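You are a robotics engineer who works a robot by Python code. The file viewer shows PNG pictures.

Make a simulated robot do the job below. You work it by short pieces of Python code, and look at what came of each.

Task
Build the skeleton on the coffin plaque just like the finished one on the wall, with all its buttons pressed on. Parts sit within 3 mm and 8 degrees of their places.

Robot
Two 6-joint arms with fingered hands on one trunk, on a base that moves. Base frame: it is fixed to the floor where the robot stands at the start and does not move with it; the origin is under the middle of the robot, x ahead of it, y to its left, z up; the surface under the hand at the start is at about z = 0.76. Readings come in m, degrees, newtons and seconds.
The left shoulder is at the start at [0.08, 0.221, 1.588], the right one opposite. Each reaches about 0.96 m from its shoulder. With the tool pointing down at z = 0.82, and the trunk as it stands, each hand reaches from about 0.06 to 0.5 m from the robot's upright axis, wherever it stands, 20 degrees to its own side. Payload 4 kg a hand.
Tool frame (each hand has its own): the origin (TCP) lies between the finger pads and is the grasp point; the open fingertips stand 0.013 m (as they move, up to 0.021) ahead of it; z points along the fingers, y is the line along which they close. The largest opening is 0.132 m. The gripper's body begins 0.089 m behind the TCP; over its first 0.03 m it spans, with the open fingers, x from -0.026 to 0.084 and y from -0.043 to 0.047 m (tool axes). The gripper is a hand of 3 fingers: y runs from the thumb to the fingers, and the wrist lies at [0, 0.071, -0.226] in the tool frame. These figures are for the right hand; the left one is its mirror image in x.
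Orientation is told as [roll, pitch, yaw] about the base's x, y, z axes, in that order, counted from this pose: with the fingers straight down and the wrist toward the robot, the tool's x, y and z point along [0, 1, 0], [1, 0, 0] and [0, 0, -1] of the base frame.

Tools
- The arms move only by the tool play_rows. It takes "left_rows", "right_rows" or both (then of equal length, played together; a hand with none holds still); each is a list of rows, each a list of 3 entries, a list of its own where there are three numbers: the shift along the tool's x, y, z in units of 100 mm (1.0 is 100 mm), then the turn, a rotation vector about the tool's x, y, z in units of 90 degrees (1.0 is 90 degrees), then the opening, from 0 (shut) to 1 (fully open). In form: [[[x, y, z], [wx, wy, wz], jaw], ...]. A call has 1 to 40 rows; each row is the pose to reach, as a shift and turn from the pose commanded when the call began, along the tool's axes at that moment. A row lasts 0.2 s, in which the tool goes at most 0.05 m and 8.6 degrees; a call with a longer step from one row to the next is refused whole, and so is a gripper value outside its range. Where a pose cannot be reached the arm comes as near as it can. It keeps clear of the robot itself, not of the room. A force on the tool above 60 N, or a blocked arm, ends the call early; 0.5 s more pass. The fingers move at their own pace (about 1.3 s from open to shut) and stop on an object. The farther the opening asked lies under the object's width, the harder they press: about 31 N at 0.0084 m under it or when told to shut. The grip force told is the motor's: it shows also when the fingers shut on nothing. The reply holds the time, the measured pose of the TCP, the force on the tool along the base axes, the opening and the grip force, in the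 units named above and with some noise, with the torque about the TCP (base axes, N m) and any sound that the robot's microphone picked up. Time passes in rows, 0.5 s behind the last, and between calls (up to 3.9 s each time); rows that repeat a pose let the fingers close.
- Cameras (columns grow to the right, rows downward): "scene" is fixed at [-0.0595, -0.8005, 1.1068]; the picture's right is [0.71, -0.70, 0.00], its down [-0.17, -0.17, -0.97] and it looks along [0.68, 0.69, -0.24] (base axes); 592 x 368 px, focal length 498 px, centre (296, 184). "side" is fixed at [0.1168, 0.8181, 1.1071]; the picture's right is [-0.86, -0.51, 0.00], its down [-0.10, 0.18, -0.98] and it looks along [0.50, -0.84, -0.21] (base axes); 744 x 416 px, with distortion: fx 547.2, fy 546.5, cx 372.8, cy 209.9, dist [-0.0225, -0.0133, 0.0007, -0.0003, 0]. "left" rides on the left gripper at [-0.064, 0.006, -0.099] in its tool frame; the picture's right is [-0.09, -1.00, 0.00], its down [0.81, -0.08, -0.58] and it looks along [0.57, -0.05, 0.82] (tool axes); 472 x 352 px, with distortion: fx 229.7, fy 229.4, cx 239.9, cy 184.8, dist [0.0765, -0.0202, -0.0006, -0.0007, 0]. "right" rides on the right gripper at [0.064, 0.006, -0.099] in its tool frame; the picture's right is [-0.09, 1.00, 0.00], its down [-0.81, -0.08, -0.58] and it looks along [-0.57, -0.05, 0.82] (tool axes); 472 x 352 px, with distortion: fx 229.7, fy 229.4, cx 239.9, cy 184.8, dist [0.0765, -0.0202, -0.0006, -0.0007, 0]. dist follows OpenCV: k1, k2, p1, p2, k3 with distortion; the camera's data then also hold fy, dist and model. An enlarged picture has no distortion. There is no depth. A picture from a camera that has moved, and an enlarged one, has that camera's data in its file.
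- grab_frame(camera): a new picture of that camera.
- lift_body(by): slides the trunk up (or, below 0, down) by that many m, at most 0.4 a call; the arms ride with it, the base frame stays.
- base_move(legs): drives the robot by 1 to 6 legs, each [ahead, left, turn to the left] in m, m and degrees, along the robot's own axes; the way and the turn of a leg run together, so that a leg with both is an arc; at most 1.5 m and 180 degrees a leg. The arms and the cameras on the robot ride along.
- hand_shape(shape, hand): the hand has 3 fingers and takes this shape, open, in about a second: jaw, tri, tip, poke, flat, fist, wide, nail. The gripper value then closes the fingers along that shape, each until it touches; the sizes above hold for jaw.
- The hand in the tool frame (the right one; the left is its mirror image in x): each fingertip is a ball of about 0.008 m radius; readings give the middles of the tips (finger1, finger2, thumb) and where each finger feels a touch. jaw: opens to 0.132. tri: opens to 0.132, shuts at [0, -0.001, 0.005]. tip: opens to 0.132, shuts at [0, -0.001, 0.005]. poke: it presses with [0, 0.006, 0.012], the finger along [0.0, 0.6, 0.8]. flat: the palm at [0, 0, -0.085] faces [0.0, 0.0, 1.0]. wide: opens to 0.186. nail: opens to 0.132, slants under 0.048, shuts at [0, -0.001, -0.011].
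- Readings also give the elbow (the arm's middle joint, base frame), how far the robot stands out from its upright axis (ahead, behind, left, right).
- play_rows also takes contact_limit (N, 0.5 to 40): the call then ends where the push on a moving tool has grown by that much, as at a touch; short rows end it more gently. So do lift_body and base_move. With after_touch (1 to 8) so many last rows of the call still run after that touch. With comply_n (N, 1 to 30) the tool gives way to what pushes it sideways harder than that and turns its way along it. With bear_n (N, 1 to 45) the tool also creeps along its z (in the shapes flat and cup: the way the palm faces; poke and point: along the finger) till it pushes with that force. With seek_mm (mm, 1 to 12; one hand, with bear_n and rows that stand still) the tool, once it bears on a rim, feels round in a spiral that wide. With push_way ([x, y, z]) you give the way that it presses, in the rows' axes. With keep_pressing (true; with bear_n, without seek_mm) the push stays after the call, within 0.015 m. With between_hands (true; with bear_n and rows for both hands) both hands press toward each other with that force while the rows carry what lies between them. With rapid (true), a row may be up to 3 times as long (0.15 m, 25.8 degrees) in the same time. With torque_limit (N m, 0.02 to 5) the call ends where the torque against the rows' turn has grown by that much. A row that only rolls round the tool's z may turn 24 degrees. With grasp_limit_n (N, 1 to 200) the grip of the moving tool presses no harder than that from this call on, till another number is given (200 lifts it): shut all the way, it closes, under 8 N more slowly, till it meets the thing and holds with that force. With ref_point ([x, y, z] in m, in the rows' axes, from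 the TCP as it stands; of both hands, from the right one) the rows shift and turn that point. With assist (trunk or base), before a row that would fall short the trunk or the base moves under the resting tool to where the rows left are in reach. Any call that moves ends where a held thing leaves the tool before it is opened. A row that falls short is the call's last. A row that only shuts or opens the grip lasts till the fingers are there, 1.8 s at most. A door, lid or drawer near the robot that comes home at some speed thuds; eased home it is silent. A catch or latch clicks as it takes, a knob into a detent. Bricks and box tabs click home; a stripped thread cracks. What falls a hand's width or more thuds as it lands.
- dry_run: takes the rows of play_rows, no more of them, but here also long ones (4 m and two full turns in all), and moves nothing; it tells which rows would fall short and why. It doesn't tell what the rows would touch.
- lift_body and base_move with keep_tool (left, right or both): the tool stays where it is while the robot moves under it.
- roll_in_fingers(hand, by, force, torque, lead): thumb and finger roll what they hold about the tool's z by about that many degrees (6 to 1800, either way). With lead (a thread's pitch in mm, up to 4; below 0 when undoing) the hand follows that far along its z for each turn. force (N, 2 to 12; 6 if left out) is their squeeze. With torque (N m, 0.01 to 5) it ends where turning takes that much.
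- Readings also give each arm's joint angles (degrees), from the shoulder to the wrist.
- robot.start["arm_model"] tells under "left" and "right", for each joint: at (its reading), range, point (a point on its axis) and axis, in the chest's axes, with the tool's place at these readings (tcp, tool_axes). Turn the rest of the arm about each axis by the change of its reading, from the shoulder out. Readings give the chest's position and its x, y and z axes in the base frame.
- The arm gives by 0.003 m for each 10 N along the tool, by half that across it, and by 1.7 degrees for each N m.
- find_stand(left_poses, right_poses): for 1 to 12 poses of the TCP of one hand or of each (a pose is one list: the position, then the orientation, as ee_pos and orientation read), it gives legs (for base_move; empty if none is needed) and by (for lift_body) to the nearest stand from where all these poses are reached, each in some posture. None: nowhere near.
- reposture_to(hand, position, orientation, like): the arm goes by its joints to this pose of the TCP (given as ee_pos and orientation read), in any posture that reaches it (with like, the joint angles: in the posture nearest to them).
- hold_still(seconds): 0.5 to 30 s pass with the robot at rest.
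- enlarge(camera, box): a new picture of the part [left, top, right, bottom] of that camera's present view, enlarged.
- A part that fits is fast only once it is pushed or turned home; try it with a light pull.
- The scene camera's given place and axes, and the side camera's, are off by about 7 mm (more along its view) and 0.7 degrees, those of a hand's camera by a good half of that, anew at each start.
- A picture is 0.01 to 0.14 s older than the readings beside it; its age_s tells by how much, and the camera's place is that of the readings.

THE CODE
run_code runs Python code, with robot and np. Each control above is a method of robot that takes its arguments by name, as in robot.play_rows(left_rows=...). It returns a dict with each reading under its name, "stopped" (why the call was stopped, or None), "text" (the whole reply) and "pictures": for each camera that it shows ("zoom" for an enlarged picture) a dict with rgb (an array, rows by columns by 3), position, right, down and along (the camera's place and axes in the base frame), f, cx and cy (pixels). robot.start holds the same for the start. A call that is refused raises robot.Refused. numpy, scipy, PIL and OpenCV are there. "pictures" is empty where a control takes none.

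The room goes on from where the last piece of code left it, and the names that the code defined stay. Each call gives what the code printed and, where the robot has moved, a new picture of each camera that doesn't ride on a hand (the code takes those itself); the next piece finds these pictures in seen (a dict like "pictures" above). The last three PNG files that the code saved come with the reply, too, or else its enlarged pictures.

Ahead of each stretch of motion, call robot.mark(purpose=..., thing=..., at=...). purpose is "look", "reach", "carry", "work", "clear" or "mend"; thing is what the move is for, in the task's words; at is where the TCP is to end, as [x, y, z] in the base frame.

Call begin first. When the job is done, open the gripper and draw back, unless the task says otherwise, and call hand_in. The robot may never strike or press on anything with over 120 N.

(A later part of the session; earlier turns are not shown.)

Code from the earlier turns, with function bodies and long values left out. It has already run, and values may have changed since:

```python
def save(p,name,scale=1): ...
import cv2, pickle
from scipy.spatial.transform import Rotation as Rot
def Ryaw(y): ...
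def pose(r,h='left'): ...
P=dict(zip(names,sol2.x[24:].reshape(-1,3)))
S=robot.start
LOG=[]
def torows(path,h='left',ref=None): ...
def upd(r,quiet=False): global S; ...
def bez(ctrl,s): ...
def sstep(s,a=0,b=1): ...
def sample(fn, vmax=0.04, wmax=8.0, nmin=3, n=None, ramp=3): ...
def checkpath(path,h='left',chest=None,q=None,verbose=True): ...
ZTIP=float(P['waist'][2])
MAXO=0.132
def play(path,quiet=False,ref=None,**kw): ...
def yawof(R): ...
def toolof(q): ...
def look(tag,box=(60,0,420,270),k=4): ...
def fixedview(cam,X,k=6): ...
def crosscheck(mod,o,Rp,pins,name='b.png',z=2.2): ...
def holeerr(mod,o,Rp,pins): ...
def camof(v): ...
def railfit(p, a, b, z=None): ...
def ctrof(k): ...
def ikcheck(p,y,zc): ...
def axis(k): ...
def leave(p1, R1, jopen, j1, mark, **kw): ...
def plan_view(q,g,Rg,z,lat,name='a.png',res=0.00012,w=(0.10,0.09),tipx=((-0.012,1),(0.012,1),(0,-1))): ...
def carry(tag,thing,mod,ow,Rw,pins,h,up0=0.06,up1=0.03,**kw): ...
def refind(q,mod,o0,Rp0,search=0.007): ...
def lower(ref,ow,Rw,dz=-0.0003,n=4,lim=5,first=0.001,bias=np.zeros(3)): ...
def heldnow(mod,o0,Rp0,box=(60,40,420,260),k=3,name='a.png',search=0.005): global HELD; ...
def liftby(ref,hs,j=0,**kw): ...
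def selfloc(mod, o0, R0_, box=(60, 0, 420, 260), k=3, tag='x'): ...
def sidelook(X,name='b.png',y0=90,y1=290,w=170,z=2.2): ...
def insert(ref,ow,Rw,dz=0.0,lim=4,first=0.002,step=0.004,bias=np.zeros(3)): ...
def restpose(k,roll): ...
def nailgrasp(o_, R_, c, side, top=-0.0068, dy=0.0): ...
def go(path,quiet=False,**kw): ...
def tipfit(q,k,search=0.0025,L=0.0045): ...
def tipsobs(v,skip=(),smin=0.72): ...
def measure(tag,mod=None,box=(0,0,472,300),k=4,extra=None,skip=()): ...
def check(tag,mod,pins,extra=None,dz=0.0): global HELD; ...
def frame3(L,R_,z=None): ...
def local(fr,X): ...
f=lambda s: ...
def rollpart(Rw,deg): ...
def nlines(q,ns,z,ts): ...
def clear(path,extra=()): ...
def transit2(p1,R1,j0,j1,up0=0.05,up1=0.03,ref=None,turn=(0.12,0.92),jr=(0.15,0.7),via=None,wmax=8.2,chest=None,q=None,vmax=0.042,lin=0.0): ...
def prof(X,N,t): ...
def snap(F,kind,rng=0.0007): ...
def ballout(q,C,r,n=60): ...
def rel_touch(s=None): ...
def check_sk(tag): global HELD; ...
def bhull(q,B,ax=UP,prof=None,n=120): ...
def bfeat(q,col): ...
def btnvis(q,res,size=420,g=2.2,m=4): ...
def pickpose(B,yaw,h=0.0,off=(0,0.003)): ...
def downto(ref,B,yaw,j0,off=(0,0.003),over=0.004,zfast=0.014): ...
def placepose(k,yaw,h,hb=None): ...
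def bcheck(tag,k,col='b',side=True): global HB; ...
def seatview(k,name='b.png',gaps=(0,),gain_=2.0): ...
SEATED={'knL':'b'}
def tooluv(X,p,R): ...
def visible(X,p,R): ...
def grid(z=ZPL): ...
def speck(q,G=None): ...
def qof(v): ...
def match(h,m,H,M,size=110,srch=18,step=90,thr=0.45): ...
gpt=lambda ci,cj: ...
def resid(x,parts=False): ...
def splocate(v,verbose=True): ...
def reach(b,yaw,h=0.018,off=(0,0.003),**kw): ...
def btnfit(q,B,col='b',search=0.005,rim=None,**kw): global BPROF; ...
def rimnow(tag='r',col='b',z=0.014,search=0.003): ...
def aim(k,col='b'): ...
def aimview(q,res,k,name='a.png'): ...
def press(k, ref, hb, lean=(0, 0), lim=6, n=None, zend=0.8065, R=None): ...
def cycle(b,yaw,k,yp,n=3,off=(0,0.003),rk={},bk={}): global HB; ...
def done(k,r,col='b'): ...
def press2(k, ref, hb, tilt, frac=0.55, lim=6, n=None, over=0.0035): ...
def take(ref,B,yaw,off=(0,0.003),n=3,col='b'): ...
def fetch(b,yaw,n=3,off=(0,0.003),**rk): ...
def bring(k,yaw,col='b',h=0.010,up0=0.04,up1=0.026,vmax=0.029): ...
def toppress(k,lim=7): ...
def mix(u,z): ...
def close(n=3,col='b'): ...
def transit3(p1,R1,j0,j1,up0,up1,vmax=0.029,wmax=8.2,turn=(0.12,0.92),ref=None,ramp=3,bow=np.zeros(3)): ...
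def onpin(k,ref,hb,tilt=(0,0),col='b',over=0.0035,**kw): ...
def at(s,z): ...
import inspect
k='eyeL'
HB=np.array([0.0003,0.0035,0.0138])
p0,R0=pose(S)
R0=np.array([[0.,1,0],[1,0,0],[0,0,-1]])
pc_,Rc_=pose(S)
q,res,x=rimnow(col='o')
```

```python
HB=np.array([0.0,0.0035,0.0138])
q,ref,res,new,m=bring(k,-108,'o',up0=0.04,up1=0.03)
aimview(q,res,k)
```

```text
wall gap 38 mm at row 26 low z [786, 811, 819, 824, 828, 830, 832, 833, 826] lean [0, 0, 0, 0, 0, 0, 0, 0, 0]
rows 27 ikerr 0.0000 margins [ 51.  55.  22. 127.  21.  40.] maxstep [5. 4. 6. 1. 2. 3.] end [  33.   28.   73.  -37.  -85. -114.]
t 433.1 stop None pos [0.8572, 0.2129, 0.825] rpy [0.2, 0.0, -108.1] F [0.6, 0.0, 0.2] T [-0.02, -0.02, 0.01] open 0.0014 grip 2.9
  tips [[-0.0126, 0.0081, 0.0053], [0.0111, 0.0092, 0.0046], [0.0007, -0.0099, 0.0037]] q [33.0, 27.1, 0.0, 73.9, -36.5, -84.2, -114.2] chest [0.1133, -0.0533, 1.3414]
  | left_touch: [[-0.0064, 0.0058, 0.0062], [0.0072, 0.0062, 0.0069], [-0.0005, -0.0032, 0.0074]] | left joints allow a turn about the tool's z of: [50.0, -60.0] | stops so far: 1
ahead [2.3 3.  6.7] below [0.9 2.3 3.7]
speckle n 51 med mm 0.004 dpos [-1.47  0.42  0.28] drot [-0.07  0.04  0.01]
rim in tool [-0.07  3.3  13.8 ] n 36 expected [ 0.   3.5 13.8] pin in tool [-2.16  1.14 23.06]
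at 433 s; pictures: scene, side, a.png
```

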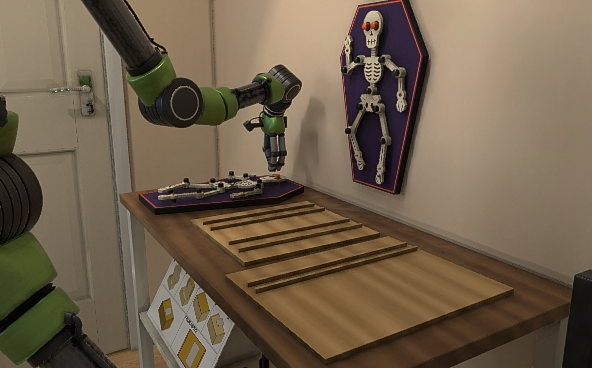

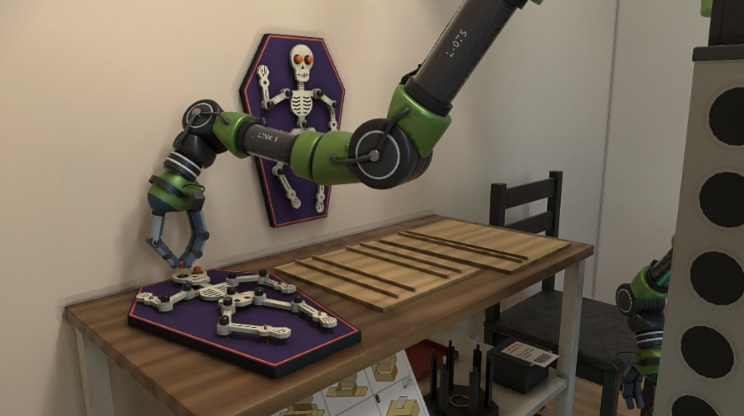

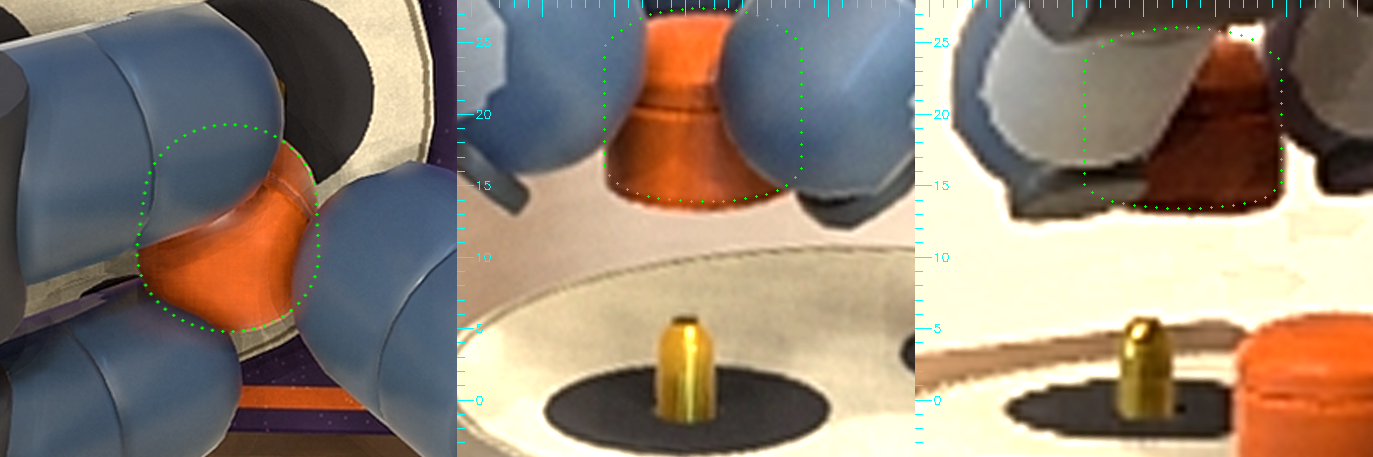

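```python
r=onpin(k,ref,np.array([0.0001,0.0033,0.0141]),col='o',over=0.003)
seatview(k)
```

```text
t 435.2 stop None pos [0.8552, 0.2154, 0.8104] rpy [0.2, 0.0, -108.1] F [0.8, 0.6, 2.3] T [-0.01, -0.01, -0.02] open 0.0015 grip 3.0
  tips [[-0.0126, 0.0081, 0.0053], [0.0111, 0.0092, 0.0046], [0.0007, -0.0099, 0.0037]] q [33.3, 26.7, 0.0, 71.9, -36.6, -82.1, -113.0] chest [0.1129, -0.0534, 1.3414]
  | left_touch: [[-0.0056, 0.0064, 0.0063], [0.0073, 0.0063, 0.006], [0.0003, -0.0034, 0.0063]] | left joints allow a turn about the tool's z of: [50.0, -80.0] | stops so far: 1
ahead [1.7 2.9 6.5] below [1.  1.4 2.6]
HEARD None
speckle n 46 med mm 0.004 dpos [-1.18  0.37 -0.49] drot [-0.03  0.1   0.02]
seat in tool [ 0.38  3.21 13.55]
t 437.5 stop None pos [0.8558, 0.2151, 0.8109] rpy [0.4, 0.0, -108.1] F [-0.8, 0.1, 4.3] T [-0.01, 0.03, -0.01] open 0.0022 grip 5.0
  tips [[-0.0117, 0.0052, 0.005], [0.0126, 0.0078, 0.0059], [-0.0002, -0.0092, 0.0026]] q [33.3, 26.8, 0.0, 71.9, -36.6, -82.0, -113.0] chest [0.1125, -0.0531, 1.341]
  | left_touch: [[-0.0069, 0.0046, 0.0055], [0.007, 0.0046, 0.007], [-0.0006, -0.0044, 0.0069]] | left joints allow a turn about the tool's z of: [50.0, -80.0] | stops so far: 1
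ahead [0.6 3.2 4.8] below [0.5 1.1 4.3]
HEARD None
Traceback (most recent call last):
  File "code176", line 1, in <module>
    r=onpin(k,ref,np.array([0.0001,0.0033,0.0141]),col='o',over=0.003)
  File "code165", line 8, in onpin
    done(k,r,col); return r
    ~~~~^^^^^^^^^
  File "code143", line 11, in done
    if r.get('heard')!='snap': seatview(k); raise Exception('no snap')
                                            ^^^^^^^^^^^^^^^^^^^^^^^^^^
Exception: no snap
at 437 s; pictures: scene, side, b.png
```

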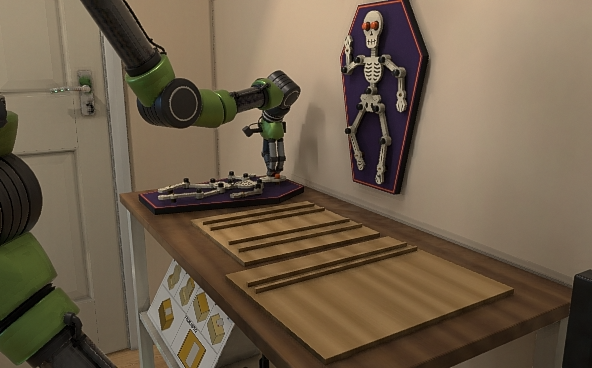

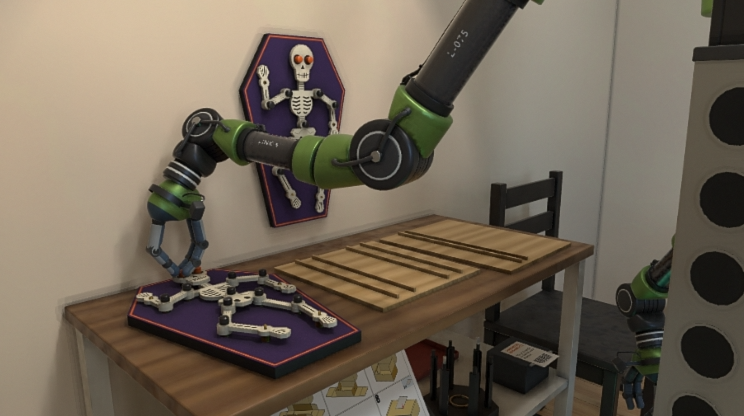

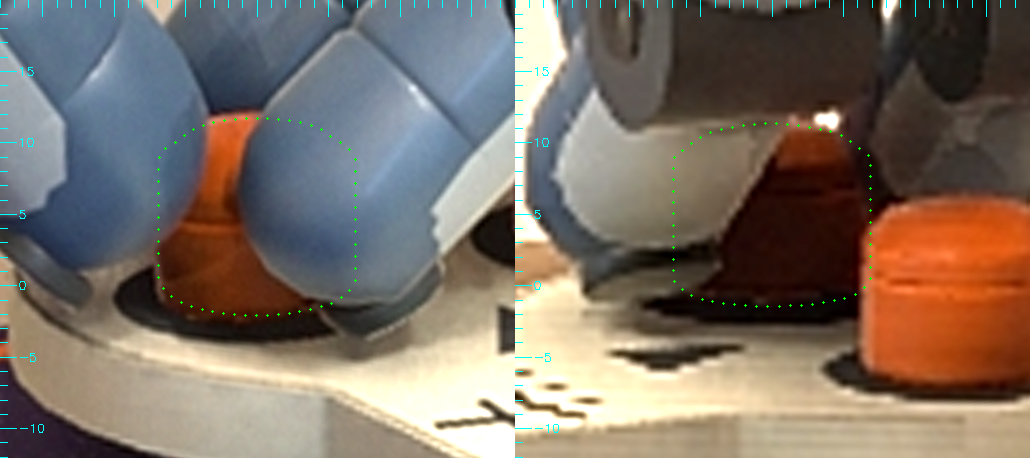

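```python
print(S['text'])
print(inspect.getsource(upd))
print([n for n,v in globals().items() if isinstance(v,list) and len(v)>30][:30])
v=look('s',(0,0,472,352),4); q,n=splocate(v); rf=toolof(q); print('seat in tool',np.round(rf[1].T@(np.r_[P[k][:2],0.7961]-rf[0])*1000,2))
q2,res2_,x2=rimnow(col='o')
save(btnvis(q2,res2_,457,1.6,10),'a.png')
im=seatview('eyeR',name=None); im2=seatview('eyeL',name=None); save(np.vstack([im,im2]),'b.png')
```

```text
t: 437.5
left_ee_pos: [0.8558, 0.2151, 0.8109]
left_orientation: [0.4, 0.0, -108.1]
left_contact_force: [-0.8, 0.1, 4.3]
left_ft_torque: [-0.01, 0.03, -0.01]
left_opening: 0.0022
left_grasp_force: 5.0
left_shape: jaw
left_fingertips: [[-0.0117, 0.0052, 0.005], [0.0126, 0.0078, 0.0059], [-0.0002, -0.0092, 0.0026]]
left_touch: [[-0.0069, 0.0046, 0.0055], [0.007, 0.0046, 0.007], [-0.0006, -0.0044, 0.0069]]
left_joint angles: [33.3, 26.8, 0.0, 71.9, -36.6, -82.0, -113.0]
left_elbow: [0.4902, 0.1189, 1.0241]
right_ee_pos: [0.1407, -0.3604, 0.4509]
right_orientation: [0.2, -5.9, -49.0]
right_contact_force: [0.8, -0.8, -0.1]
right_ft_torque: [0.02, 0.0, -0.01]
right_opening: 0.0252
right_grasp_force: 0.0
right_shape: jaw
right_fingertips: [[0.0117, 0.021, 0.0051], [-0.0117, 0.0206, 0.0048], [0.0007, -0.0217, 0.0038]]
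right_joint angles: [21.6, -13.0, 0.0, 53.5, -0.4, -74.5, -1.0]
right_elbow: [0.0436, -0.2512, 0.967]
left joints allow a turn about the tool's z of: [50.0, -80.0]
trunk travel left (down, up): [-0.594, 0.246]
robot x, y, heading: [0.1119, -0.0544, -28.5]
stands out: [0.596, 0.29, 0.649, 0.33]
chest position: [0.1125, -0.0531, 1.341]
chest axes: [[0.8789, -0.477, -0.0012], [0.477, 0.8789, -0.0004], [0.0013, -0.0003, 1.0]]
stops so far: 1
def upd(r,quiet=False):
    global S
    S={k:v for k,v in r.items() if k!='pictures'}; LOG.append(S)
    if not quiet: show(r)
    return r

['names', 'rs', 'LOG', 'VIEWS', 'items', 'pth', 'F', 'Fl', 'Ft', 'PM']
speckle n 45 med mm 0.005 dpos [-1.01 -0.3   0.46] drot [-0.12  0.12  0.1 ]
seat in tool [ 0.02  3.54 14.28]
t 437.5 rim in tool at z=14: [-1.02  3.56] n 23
at 437 s; pictures: a.png, b.png
```

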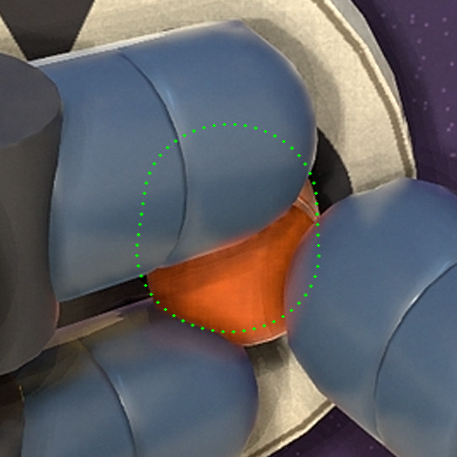

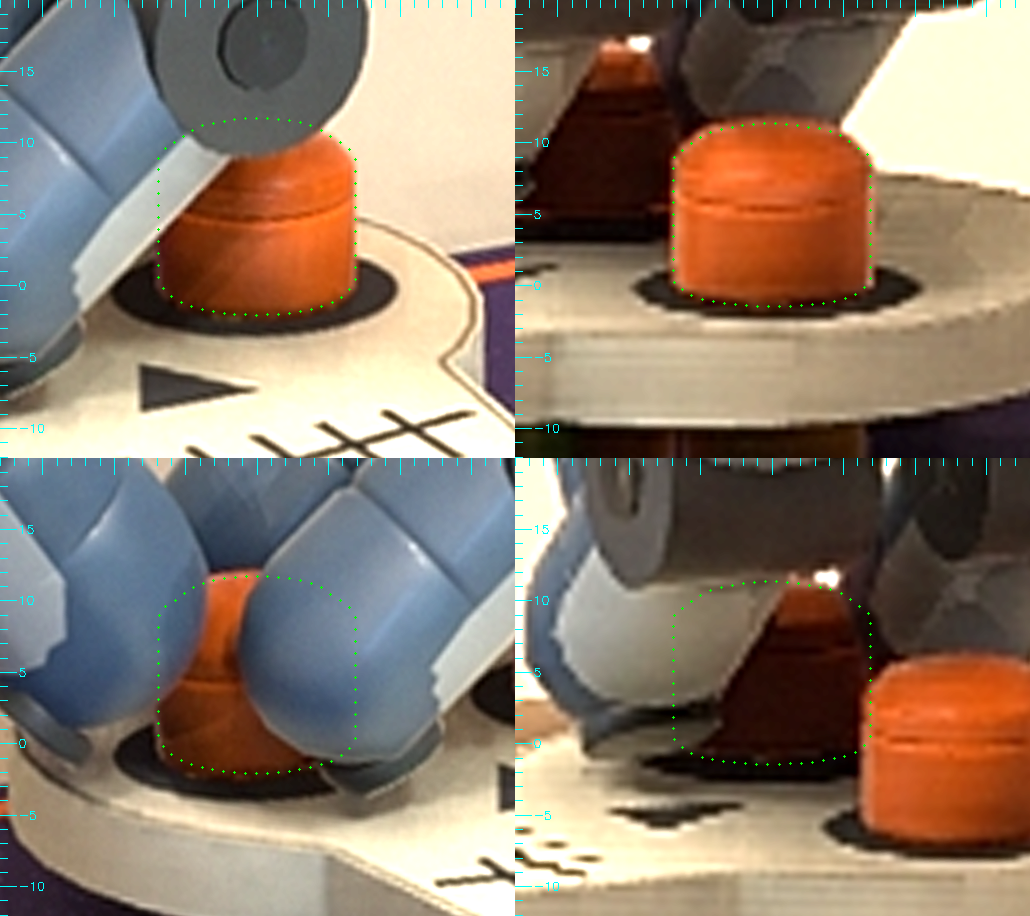

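```python
for i,s in enumerate(LOG):
    if s.get('heard') or (i+1<len(LOG) and LOG[i+1].get('heard')) or i>=len(LOG)-2:
        print(i,s['t'],s.get('heard'),s['stopped'] and s['stopped'][:40],s['left_ee_pos'],s['left_orientation'],'F',s['left_contact_force'],'g',s['left_grasp_force'],s['left_shape'])
        print('      tips',s['left_fingertips'],'touch',s.get('left_touch'))
save(np.zeros((8,8,3),np.uint8),'a.png')
```

```text
92 231.4 None None [0.6468, 0.3175, 0.8218] [0.1, -0.1, 135.0] F [-0.3, 0.7, 0.4] g 8.0 jaw
      tips [[-0.0117, 0.0103, 0.0041], [0.0121, 0.0094, 0.003], [0.0001, -0.0077, 0.0032]] touch [[-0.0064, 0.007, 0.0054], [0.0062, 0.0076, 0.0066], [0.0, -0.003, 0.0071]]
93 233.5 snap stopped in row 6 (left hand): the force  [0.6469, 0.318, 0.8111] [0.0, -0.1, 135.0] F [0.3, 1.4, 1.4] g 7.4 jaw
      tips [[-0.0119, 0.0094, 0.0046], [0.0121, 0.0094, 0.003], [0.0001, -0.0082, 0.0019]] touch [[-0.0071, 0.0073, 0.006], [0.007, 0.0079, 0.0052], [0.0006, -0.0021, 0.0046]]
100 251.1 None None [0.787, 0.3015, 0.8192] [0.0, 0.2, 124.7] F [-0.2, 0.1, -0.5] g 2.8 jaw
      tips [[-0.0115, 0.0095, 0.0049], [0.0126, 0.0087, 0.0052], [0.0003, -0.0101, 0.0037]] touch [[-0.0075, 0.0055, 0.0064], [0.005, 0.0064, 0.0063], [-0.0005, -0.0025, 0.008]]
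101 252.7 snap None [0.7854, 0.304, 0.8115] [0.0, 0.3, 124.7] F [0.1, -0.9, 3.2] g 3.6 jaw
      tips [[-0.0115, 0.0095, 0.0049], [0.0126, 0.0087, 0.0052], [0.0003, -0.0101, 0.0037]] touch [[-0.0061, 0.0059, 0.0056], [0.0063, 0.0076, 0.006], [0.001, -0.004, 0.0059]]
106 267.6 None None [0.7952, 0.2501, 0.8255] [0.0, -0.1, 119.6] F [0.6, -0.3, 0.0] g 4.2 jaw
      tips [[-0.0117, 0.0083, 0.0056], [0.012, 0.0079, 0.0053], [-0.0003, -0.0111, 0.0045]] touch [[-0.006, 0.0044, 0.0057], [0.0057, 0.0056, 0.0056], [0.0008, -0.004, 0.0066]]
107 269.5 snap None [0.7955, 0.254, 0.8095] [-0.1, 0.0, 119.6] F [2.7, -1.9, 4.3] g 3.7 jaw
      tips [[-0.0117, 0.0083, 0.0056], [0.012, 0.0079, 0.0053], [-0.0003, -0.0111, 0.0045]] touch [[-0.0063, 0.0051, 0.0049], [0.0064, 0.0053, 0.0068], [0.0006, -0.0041, 0.0045]]
111 283.7 None None [0.7735, 0.173, 0.8245] [-0.1, 0.1, 118.2] F [0.1, 0.3, 0.1] g 2.4 jaw
      tips [[-0.0119, 0.0055, 0.0041], [0.0112, 0.0102, 0.0043], [-0.0005, -0.0095, 0.0044]] touch [[-0.0071, 0.0043, 0.0123], [0.0062, 0.005, 0.0063], [0.0, -0.0021, 0.0057]]
112 285.8 snap None [0.7754, 0.1712, 0.8106] [-2.8, -5.4, 118.3] F [0.4, 1.3, 2.9] g 4.2 jaw
      tips [[-0.0122, 0.0049, 0.0042], [0.0119, 0.009, 0.0049], [-0.0005, -0.0095, 0.0044]] touch [[-0.0068, 0.004, 0.0102], [0.0057, 0.0067, 0.0075], [-0.0003, -0.0031, 0.0067]]
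118 305.6 None None [0.7394, 0.1322, 0.8137] [0.0, -0.1, 114.7] F [-0.2, 0.3, 1.6] g 5.3 jaw
      tips [[-0.0119, 0.0039, 0.0041], [0.0119, 0.0083, 0.0048], [-0.0007, -0.0061, 0.0028]] touch [[-0.0055, 0.0024, 0.0077], [0.0074, 0.0066, 0.0122], [-0.0012, -0.0006, 0.0078]]
119 306.9 snap stopped in row 4 (left hand): the force  [0.7398, 0.1331, 0.8154] [0.0, -0.1, 114.7] F [0.3, -1.6, 2.6] g 5.2 jaw
      tips [[-0.0116, 0.003, 0.0033], [0.0121, 0.007, 0.0044], [0.0002, -0.0061, 0.0047]] touch [[-0.0061, 0.0017, 0.0075], [0.0069, 0.0051, 0.0119], [-0.0009, -0.001, 0.0083]]
126 327.3 None None [0.719, 0.2314, 0.8094] [-0.3, 0.0, 125.8] F [-0.1, 0.8, 3.4] g 2.7 jaw
      tips [[-0.0121, 0.005, 0.0047], [0.0128, 0.0055, 0.0045], [0.0002, -0.0139, 0.0033]] touch [[-0.0073, 0.003, 0.0107], [0.0116, 0.0039, 0.0128], [0.0012, -0.0084, 0.0047]]
127 329.6 snap stopped in row 7 (left hand): the force  [0.7199, 0.2317, 0.814] [-0.4, 0.1, 126.0] F [1.9, -0.9, 2.2] g 4.8 jaw
      tips [[-0.0122, 0.0051, 0.0048], [0.0122, 0.0056, 0.0039], [0.0003, -0.0096, 0.0022]] touch [[-0.006, 0.0032, 0.009], [0.0078, 0.0021, 0.0092], [-0.0005, -0.0047, 0.0082]]
132 348.2 None None [0.6925, 0.2631, 0.8095] [-0.5, 0.3, 128.2] F [3.0, 1.1, 3.2] g 2.6 jaw
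      tips [[-0.0119, 0.0099, 0.0052], [0.0121, 0.008, 0.0055], [0.0004, -0.0099, 0.0041]] touch [[-0.0063, 0.0072, 0.0059], [0.0057, 0.0047, 0.0057], [0.0012, -0.0071, 0.0093]]
133 350.3 snap stopped in row 7 (left hand): the force  [0.6933, 0.2642, 0.8143] [-0.6, 0.3, 128.2] F [1.2, -0.6, 2.8] g 4.9 jaw
      tips [[-0.0117, 0.009, 0.0039], [0.0125, 0.0054, 0.0033], [0.0003, -0.005, 0.0015]] touch [[-0.0063, 0.0071, 0.0119], None, [0.0001, -0.0026, 0.0083]]
139 368.2 None None [0.6814, 0.2091, 0.8098] [-0.6, 0.0, 122.8] F [-1.7, 0.9, 4.7] g 2.5 jaw
      tips [[-0.0126, 0.0088, 0.0046], [0.0121, 0.011, 0.0051], [-0.0007, -0.0117, 0.0039]] touch [[-0.0067, 0.0059, 0.0091], [0.0063, 0.008, 0.0094], [-0.0003, -0.0042, 0.0048]]
140 370.7 snap stopped in row 7 (left hand): the force  [0.6808, 0.2091, 0.8138] [-0.6, -0.1, 122.7] F [-1.2, 0.6, 2.5] g 5.1 jaw
      tips [[-0.0119, 0.0058, 0.0055], [0.0113, 0.0072, 0.0053], [0.0004, -0.0079, 0.0024]] touch [[-0.0059, 0.0058, 0.01], [0.0069, 0.0059, 0.011], [0.0012, -0.0028, 0.0076]]
146 388.0 None None [0.609, 0.202, 0.8262] [0.1, -0.1, 127.7] F [-0.2, 0.5, 0.0] g 2.6 jaw
      tips [[-0.0126, 0.0094, 0.0046], [0.0124, 0.0086, 0.0053], [0.0001, -0.0111, 0.0043]] touch [[-0.0059, 0.0058, 0.0059], [0.0062, 0.0046, 0.0063], [0.0004, -0.0039, 0.0068]]
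147 390.0 snap None [0.6088, 0.2033, 0.8086] [0.0, -0.1, 127.7] F [-1.1, -0.5, 4.2] g 3.1 jaw
      tips [[-0.0125, 0.0079, 0.0038], [0.0124, 0.0086, 0.0053], [0.0001, -0.0111, 0.0043]] touch [[-0.0057, 0.0058, 0.0056], [0.007, 0.0062, 0.0069], [0.0004, -0.0039, 0.0048]]
152 406.8 None None [0.8503, 0.1828, 0.8098] [0.0, 0.3, 140.1] F [0.5, 0.6, 2.6] g 3.1 jaw
      tips [[-0.0118, 0.0098, 0.0049], [0.0121, 0.0087, 0.0053], [0.0003, -0.0094, 0.0045]] touch [[-0.0061, 0.0067, 0.0066], [0.0077, 0.0075, 0.0082], [-0.0012, -0.0036, 0.0058]]
153 409.5 snap stopped in row 6 (left hand): the force  [0.8513, 0.1834, 0.8135] [0.0, 0.2, 140.1] F [-1.0, 0.0, 2.8] g 4.8 jaw
      tips [[-0.0123, 0.0082, 0.0046], [0.0114, 0.0035, 0.0037], [-0.0001, -0.0074, 0.0025]] touch [[-0.0071, 0.0057, 0.0118], [0.0059, 0.0026, 0.0081], [0.0024, -0.0017, 0.0069]]
160 435.2 None None [0.8552, 0.2154, 0.8104] [0.2, 0.0, -108.1] F [0.8, 0.6, 2.3] g 3.0 jaw
      tips [[-0.0126, 0.0081, 0.0053], [0.0111, 0.0092, 0.0046], [0.0007, -0.0099, 0.0037]] touch [[-0.0056, 0.0064, 0.0063], [0.0073, 0.0063, 0.006], [0.0003, -0.0034, 0.0063]]
161 437.5 None None [0.8558, 0.2151, 0.8109] [0.4, 0.0, -108.1] F [-0.8, 0.1, 4.3] g 5.0 jaw
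      tips [[-0.0117, 0.0052, 0.005], [0.0126, 0.0078, 0.0059], [-0.0002, -0.0092, 0.0026]] touch [[-0.0069, 0.0046, 0.0055], [0.007, 0.0046, 0.007], [-0.0006, -0.0044, 0.0069]]
at 437 s; pictures: a.png
```

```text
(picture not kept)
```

```python
pc_,Rc_=pose(S); j13=0.013/MAXO; yv=Rc_[:,1].copy(); yv[2]=0
robot.mark(purpose='mend',thing='orange button, pressed home on its dome',at=(pc_+yv*0.0132+[0,0,0.011]).tolist())
path=[(pc_+[0,0,0.0015],Rc_,j13),(pc_+[0,0,0.007],Rc_,j13),(pc_+[0,0,0.0135]+yv*0.002,Rc_,j13),(pc_+[0,0,0.016]+yv*0.009,Rc_,j13*0.5),(pc_+[0,0,0.0152]+yv*0.0132,Rc_,0)]
r=play(path,ref=(pc_,Rc_)); rel_touch(); print('HEARD',r.get('heard'))
v=look('s',(0,0,472,352),4); q,n=splocate(v); rf=toolof(q); print('seat in tool',np.round(rf[1].T@(np.r_[P[k][:2],0.7961]-rf[0])*1000,2))
seatview(k)
```

```text
t 439.1 stop None pos [0.8525, 0.2017, 0.823] rpy [0.3, -0.1, -108.1] F [0.0, -0.5, 0.3] T [-0.02, -0.01, 0.01] open 0.0001 grip 7.5
  tips [[-0.0117, 0.0052, 0.005], [0.0119, 0.0058, 0.0053], [0.0006, -0.0073, 0.0043]] q [31.9, 26.1, 0.0, 75.1, -36.8, -84.9, -113.5] chest [0.113, -0.0529, 1.3415]
  | left joints allow a turn about the tool's z of: [50.0, -60.0] | heard: snap | stops so far: 1
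no touch
HEARD snap
speckle n 54 med mm 0.004 dpos [-1.76 -0.31  0.31] drot [-0.04  0.06 -0.02]
seat in tool [ -0.32 -10.22  26.25]
at 439 s; pictures: scene, side, b.png
```

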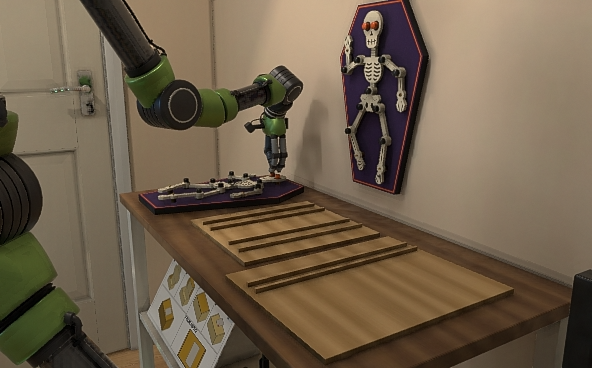

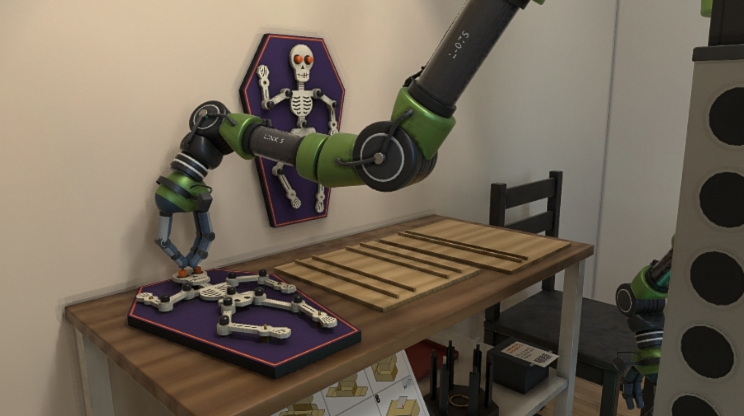

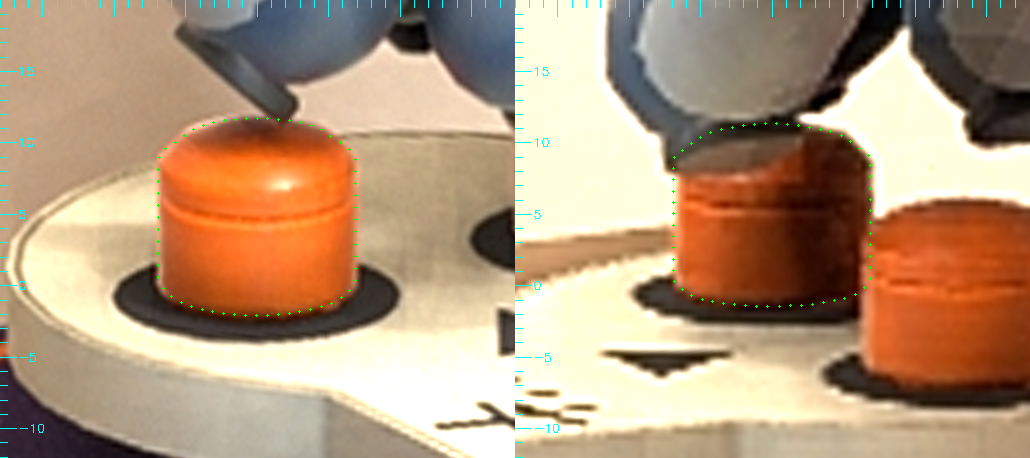

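```python
pc_,Rc_=pose(S)
robot.mark(purpose='work',thing='orange button, pressed home on its dome',at=(pc_-[0,0,0.002]).tolist())
r=play([(pc_+[0,0,x_],Rc_,0) for x_ in (-0.0015,-0.003,-0.004)],ref=(pc_,Rc_),contact_limit=6); rel_touch(); print('HEARD',r.get('heard'))
im=seatview(k,name=None); save(im,'b.png')
pc_,Rc_=pose(S); p1=np.array([0.70,0.19,0.99]); R1=Ryaw(-112)
def fn(s):
    A=pc_+[0,0,0.07]; B=0.5*(pc_+p1); B[2]=p1[2]-0.01
    u=sstep(s,0.15,0.95)
    return bez([pc_,A,B,p1],s),Rot.from_rotvec(u*Rot.from_matrix(R1@Rc_.T).as_rotvec()).as_matrix()@Rc_,1.0*sstep(s,0.15,0.9)
path=sample(fn,vmax=0.035,wmax=8,ramp=3); clear(path); checkpath(path)
for p,R,j in path: print(np.round(p,3),round(j,2))
print(robot.dry_run(left_rows=torows(path))['text'])
```

```text
t 440.1 stop None pos [0.8515, 0.202, 0.8191] rpy [0.3, -0.1, -108.1] F [-0.1, -0.1, 0.6] T [-0.05, 0.01, -0.01] open 0.0001 grip 9.9
  tips [[-0.0115, 0.003, 0.0045], [0.0121, 0.0021, 0.0059], [0.0004, -0.004, 0.0029]] q [32.0, 25.9, 0.0, 74.8, -36.8, -84.5, -113.2] chest [0.113, -0.053, 1.3415]
  | left joints allow a turn about the tool's z of: [50.0, -60.0] | stops so far: 1
no touch
HEARD None
wall gap 42 mm at row 0 low z [814, 892, 960, 976] lean [0, 0, 0, 0]
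rows 10 ikerr 0.0000 margins [ 75.  81.  24. 124.   1.  33.] maxstep [0. 2. 7. 1. 4. 4.] end [  31.   15.  123.  -40. -114. -139.]
[0.851 0.202 0.828] 0.0
[0.848 0.202 0.848] 0.0
[0.837 0.201 0.877] 0.06
[0.82  0.2   0.906] 0.26
[0.799 0.198 0.932] 0.5
[0.775 0.196 0.955] 0.75
[0.747 0.194 0.974] 0.94
[0.722 0.192 0.985] 1.0
[0.706 0.19  0.989] 1.0
[0.7  0.19 0.99] 1.0
every row is in reach
left fingertips at the last pose, as now bent (base frame): [[0.689, 0.192, 0.987], [0.711, 0.184, 0.986], [0.702, 0.194, 0.988]]
at 440 s; pictures: scene, side, b.png
```

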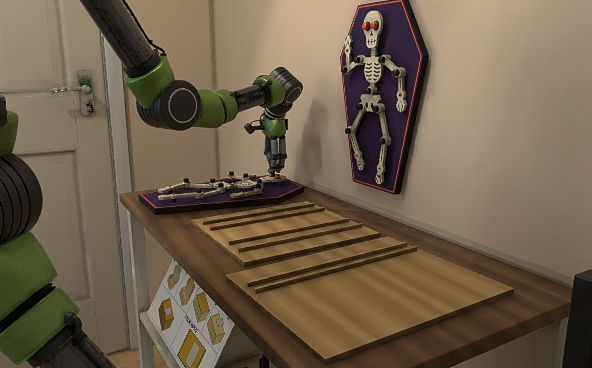

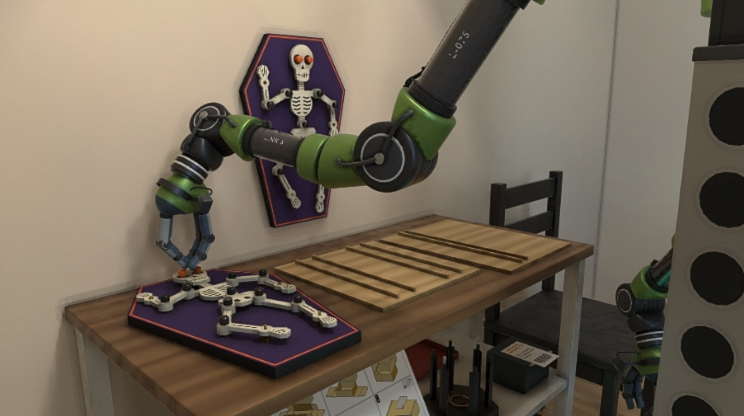

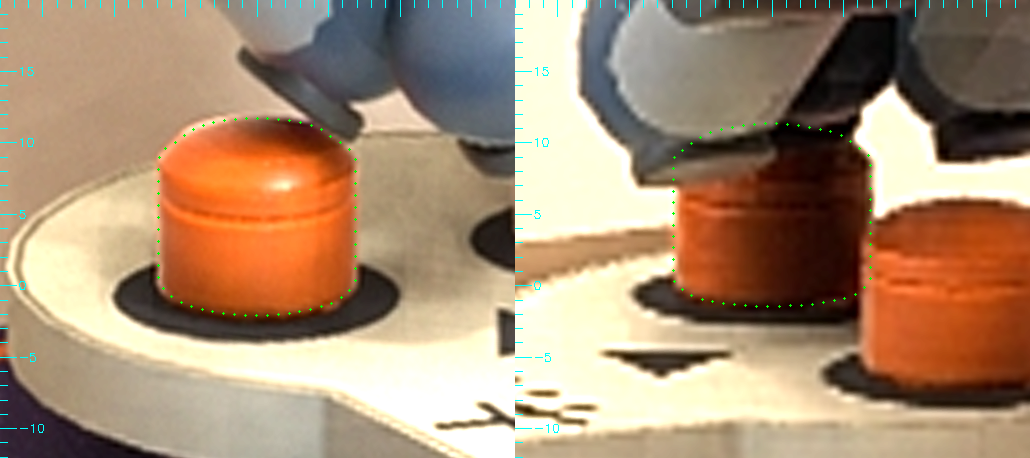

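```python
SEATED['eyeL']='o'
pc_,Rc_=pose(S); p1=np.array([0.715,0.195,0.965]); R1=Ryaw(-108)
path=sample(fn,vmax=0.035,wmax=8,ramp=3); clear(path); checkpath(path)
robot.mark(purpose='clear',thing='skeleton on the coffin plaque',at=p1.tolist())
r=go(path); print('HEARD',r.get('heard'))
def zz(cam,box): return robot.enlarge(camera=cam,box=list(box))['pictures']['zoom']['rgb']
from PIL import Image
a=zz('side',(120,235,370,385)); print(a.shape); Image.fromarray(np.asarray(a,np.uint8)).save('a.png')
b=zz('side',(215,20,370,235)); print(b.shape); Image.fromarray(np.asarray(b,np.uint8)).save('b.png')
c=zz('left',(0,0,472,352)); print(c.shape); Image.fromarray(np.asarray(c,np.uint8)).save('c.png')
```

```text
wall gap 42 mm at row 0 low z [814, 892, 946] lean [0, 0, 0]
rows 9 ikerr 0.0000 margins [ 75.  81.  29. 124.   4.  38.] maxstep [0. 2. 7. 1. 5. 4.] end [  31.   15.  118.  -40. -111. -134.]
rows 9 ikerr 0.0000 margins [ 75.  81.  29. 124.   4.  38.] maxstep [0. 2. 7. 1. 5. 4.] end [  31.   15.  118.  -40. -111. -134.]
t 442.4 stop None pos [0.7156, 0.1963, 0.9655] rpy [-0.1, -0.1, -108.2] F [-0.3, 0.2, 0.0] T [0.02, 0.0, 0.01] open 0.1302 grip 0.0
  tips [[-0.0117, 0.0738, 0.0048], [0.0121, 0.0745, 0.0046], [-0.0005, -0.074, 0.0046]] q [32.1, 14.4, 0.0, 118.5, -39.5, -110.3, -133.5] chest [0.1125, -0.053, 1.3415]
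  | left joints allow a turn about the tool's z of: [50.0, -10.0] | stops so far: 1
HEARD None
(417, 744, 3)
(417, 744, 3)
(351, 472, 3)
at 442 s; pictures: scene, side, a.png, b.png, c.png
```

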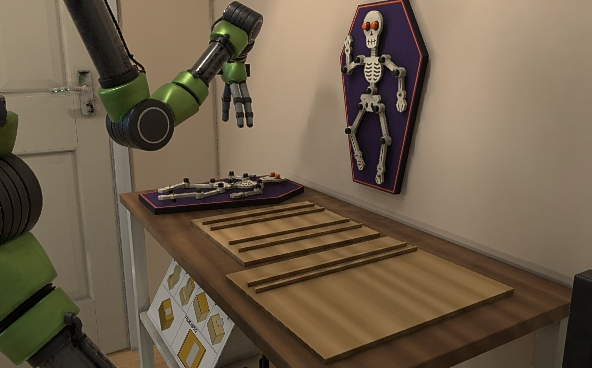

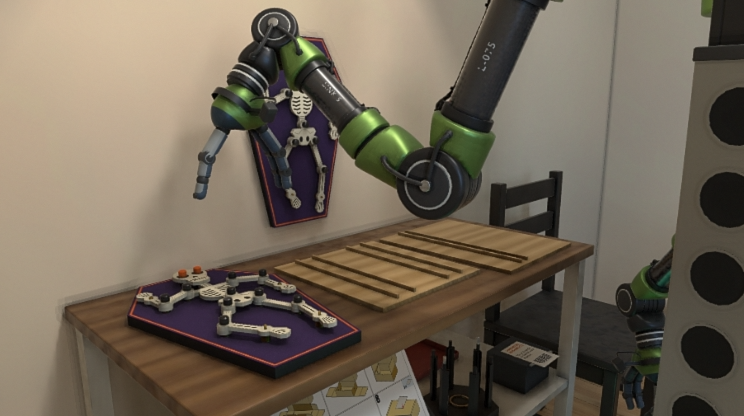

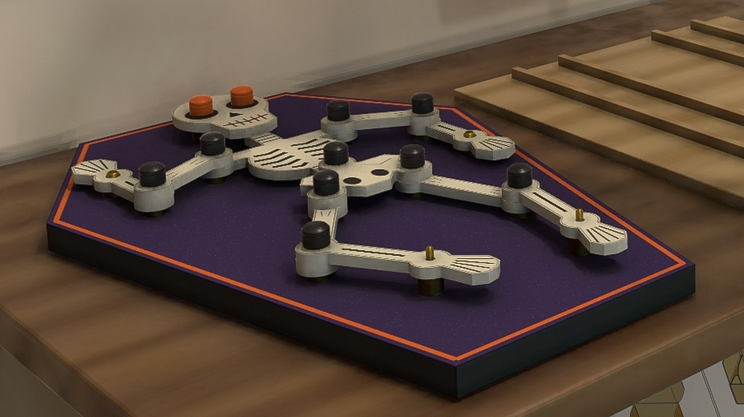

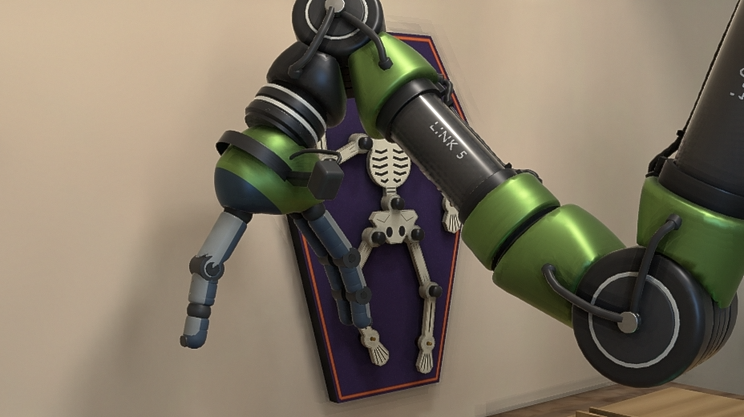

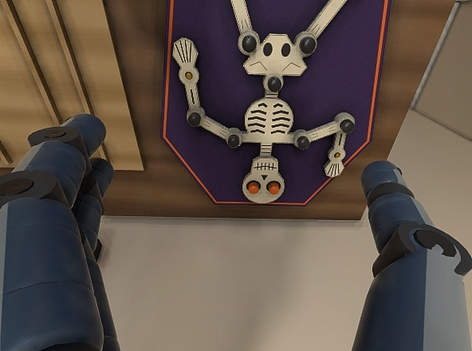

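```python
w=zz('scene',(320,0,450,200)); w2=np.clip(np.asarray(w,float)*1.3,0,255).astype(np.uint8)
H=700
def rsz(i): return cv2.resize(np.asarray(i,np.uint8),(int(i.shape[1]*H/i.shape[0]),H),interpolation=cv2.INTER_CUBIC)
ws=zz('scene',(330,0,440,110)); wl=zz('scene',(330,90,440,200))
h_=zz('left',(140,0,410,215))[::-1,::-1]
cw=lambda i:i[:,i.shape[1]//2-i.shape[0]//2:i.shape[1]//2+i.shape[0]//2]
Image.fromarray(np.hstack([rsz(np.vstack([cw(np.asarray(ws)),cw(np.asarray(wl))])),rsz(h_)])).save('a.png')
tiles=[]
for kk in SEATED:
    im=seatview(kk,name=None); im=cv2.resize(im,None,fx=0.45,fy=0.45,interpolation=cv2.INTER_AREA); im=np.ascontiguousarray(im); cv2.putText(im,kk,(30,25),0,0.7,(255,255,0),2); tiles.append(im)
tiles.append(np.zeros_like(tiles[0]))
save(np.vstack([np.hstack(tiles[i:i+3]) for i in range(0,12,3)]),'b.png')
c=zz('scene',(130,150,320,225)); Image.fromarray(np.clip(np.asarray(c,float)*1.5,0,255).astype(np.uint8)).save('c.png')
```

```text
at 442 s; pictures: a.png, b.png, c.png
```

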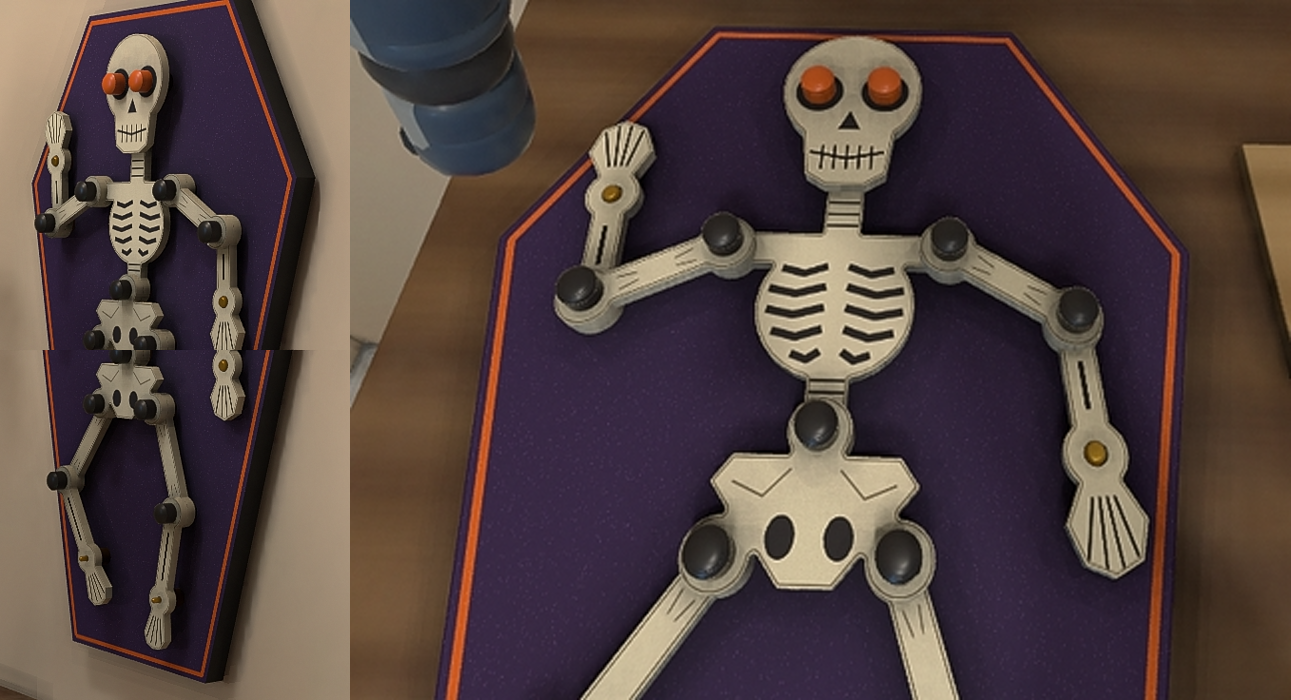

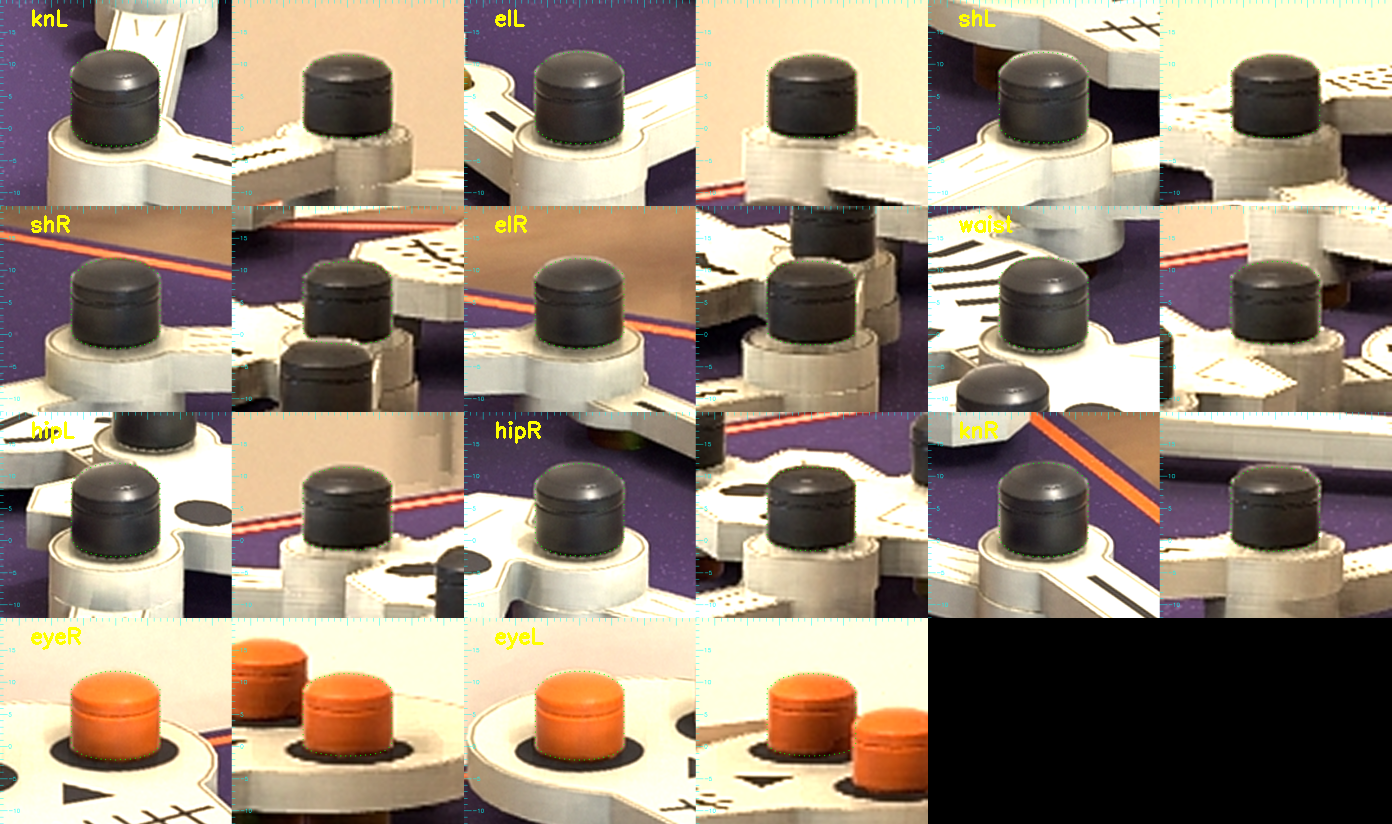

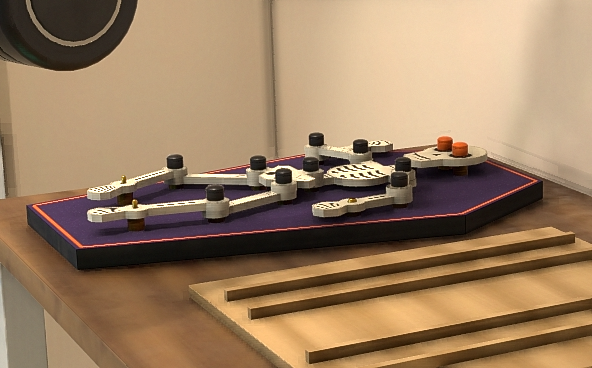

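Request:
hand_in()

```text
Handed in.
```

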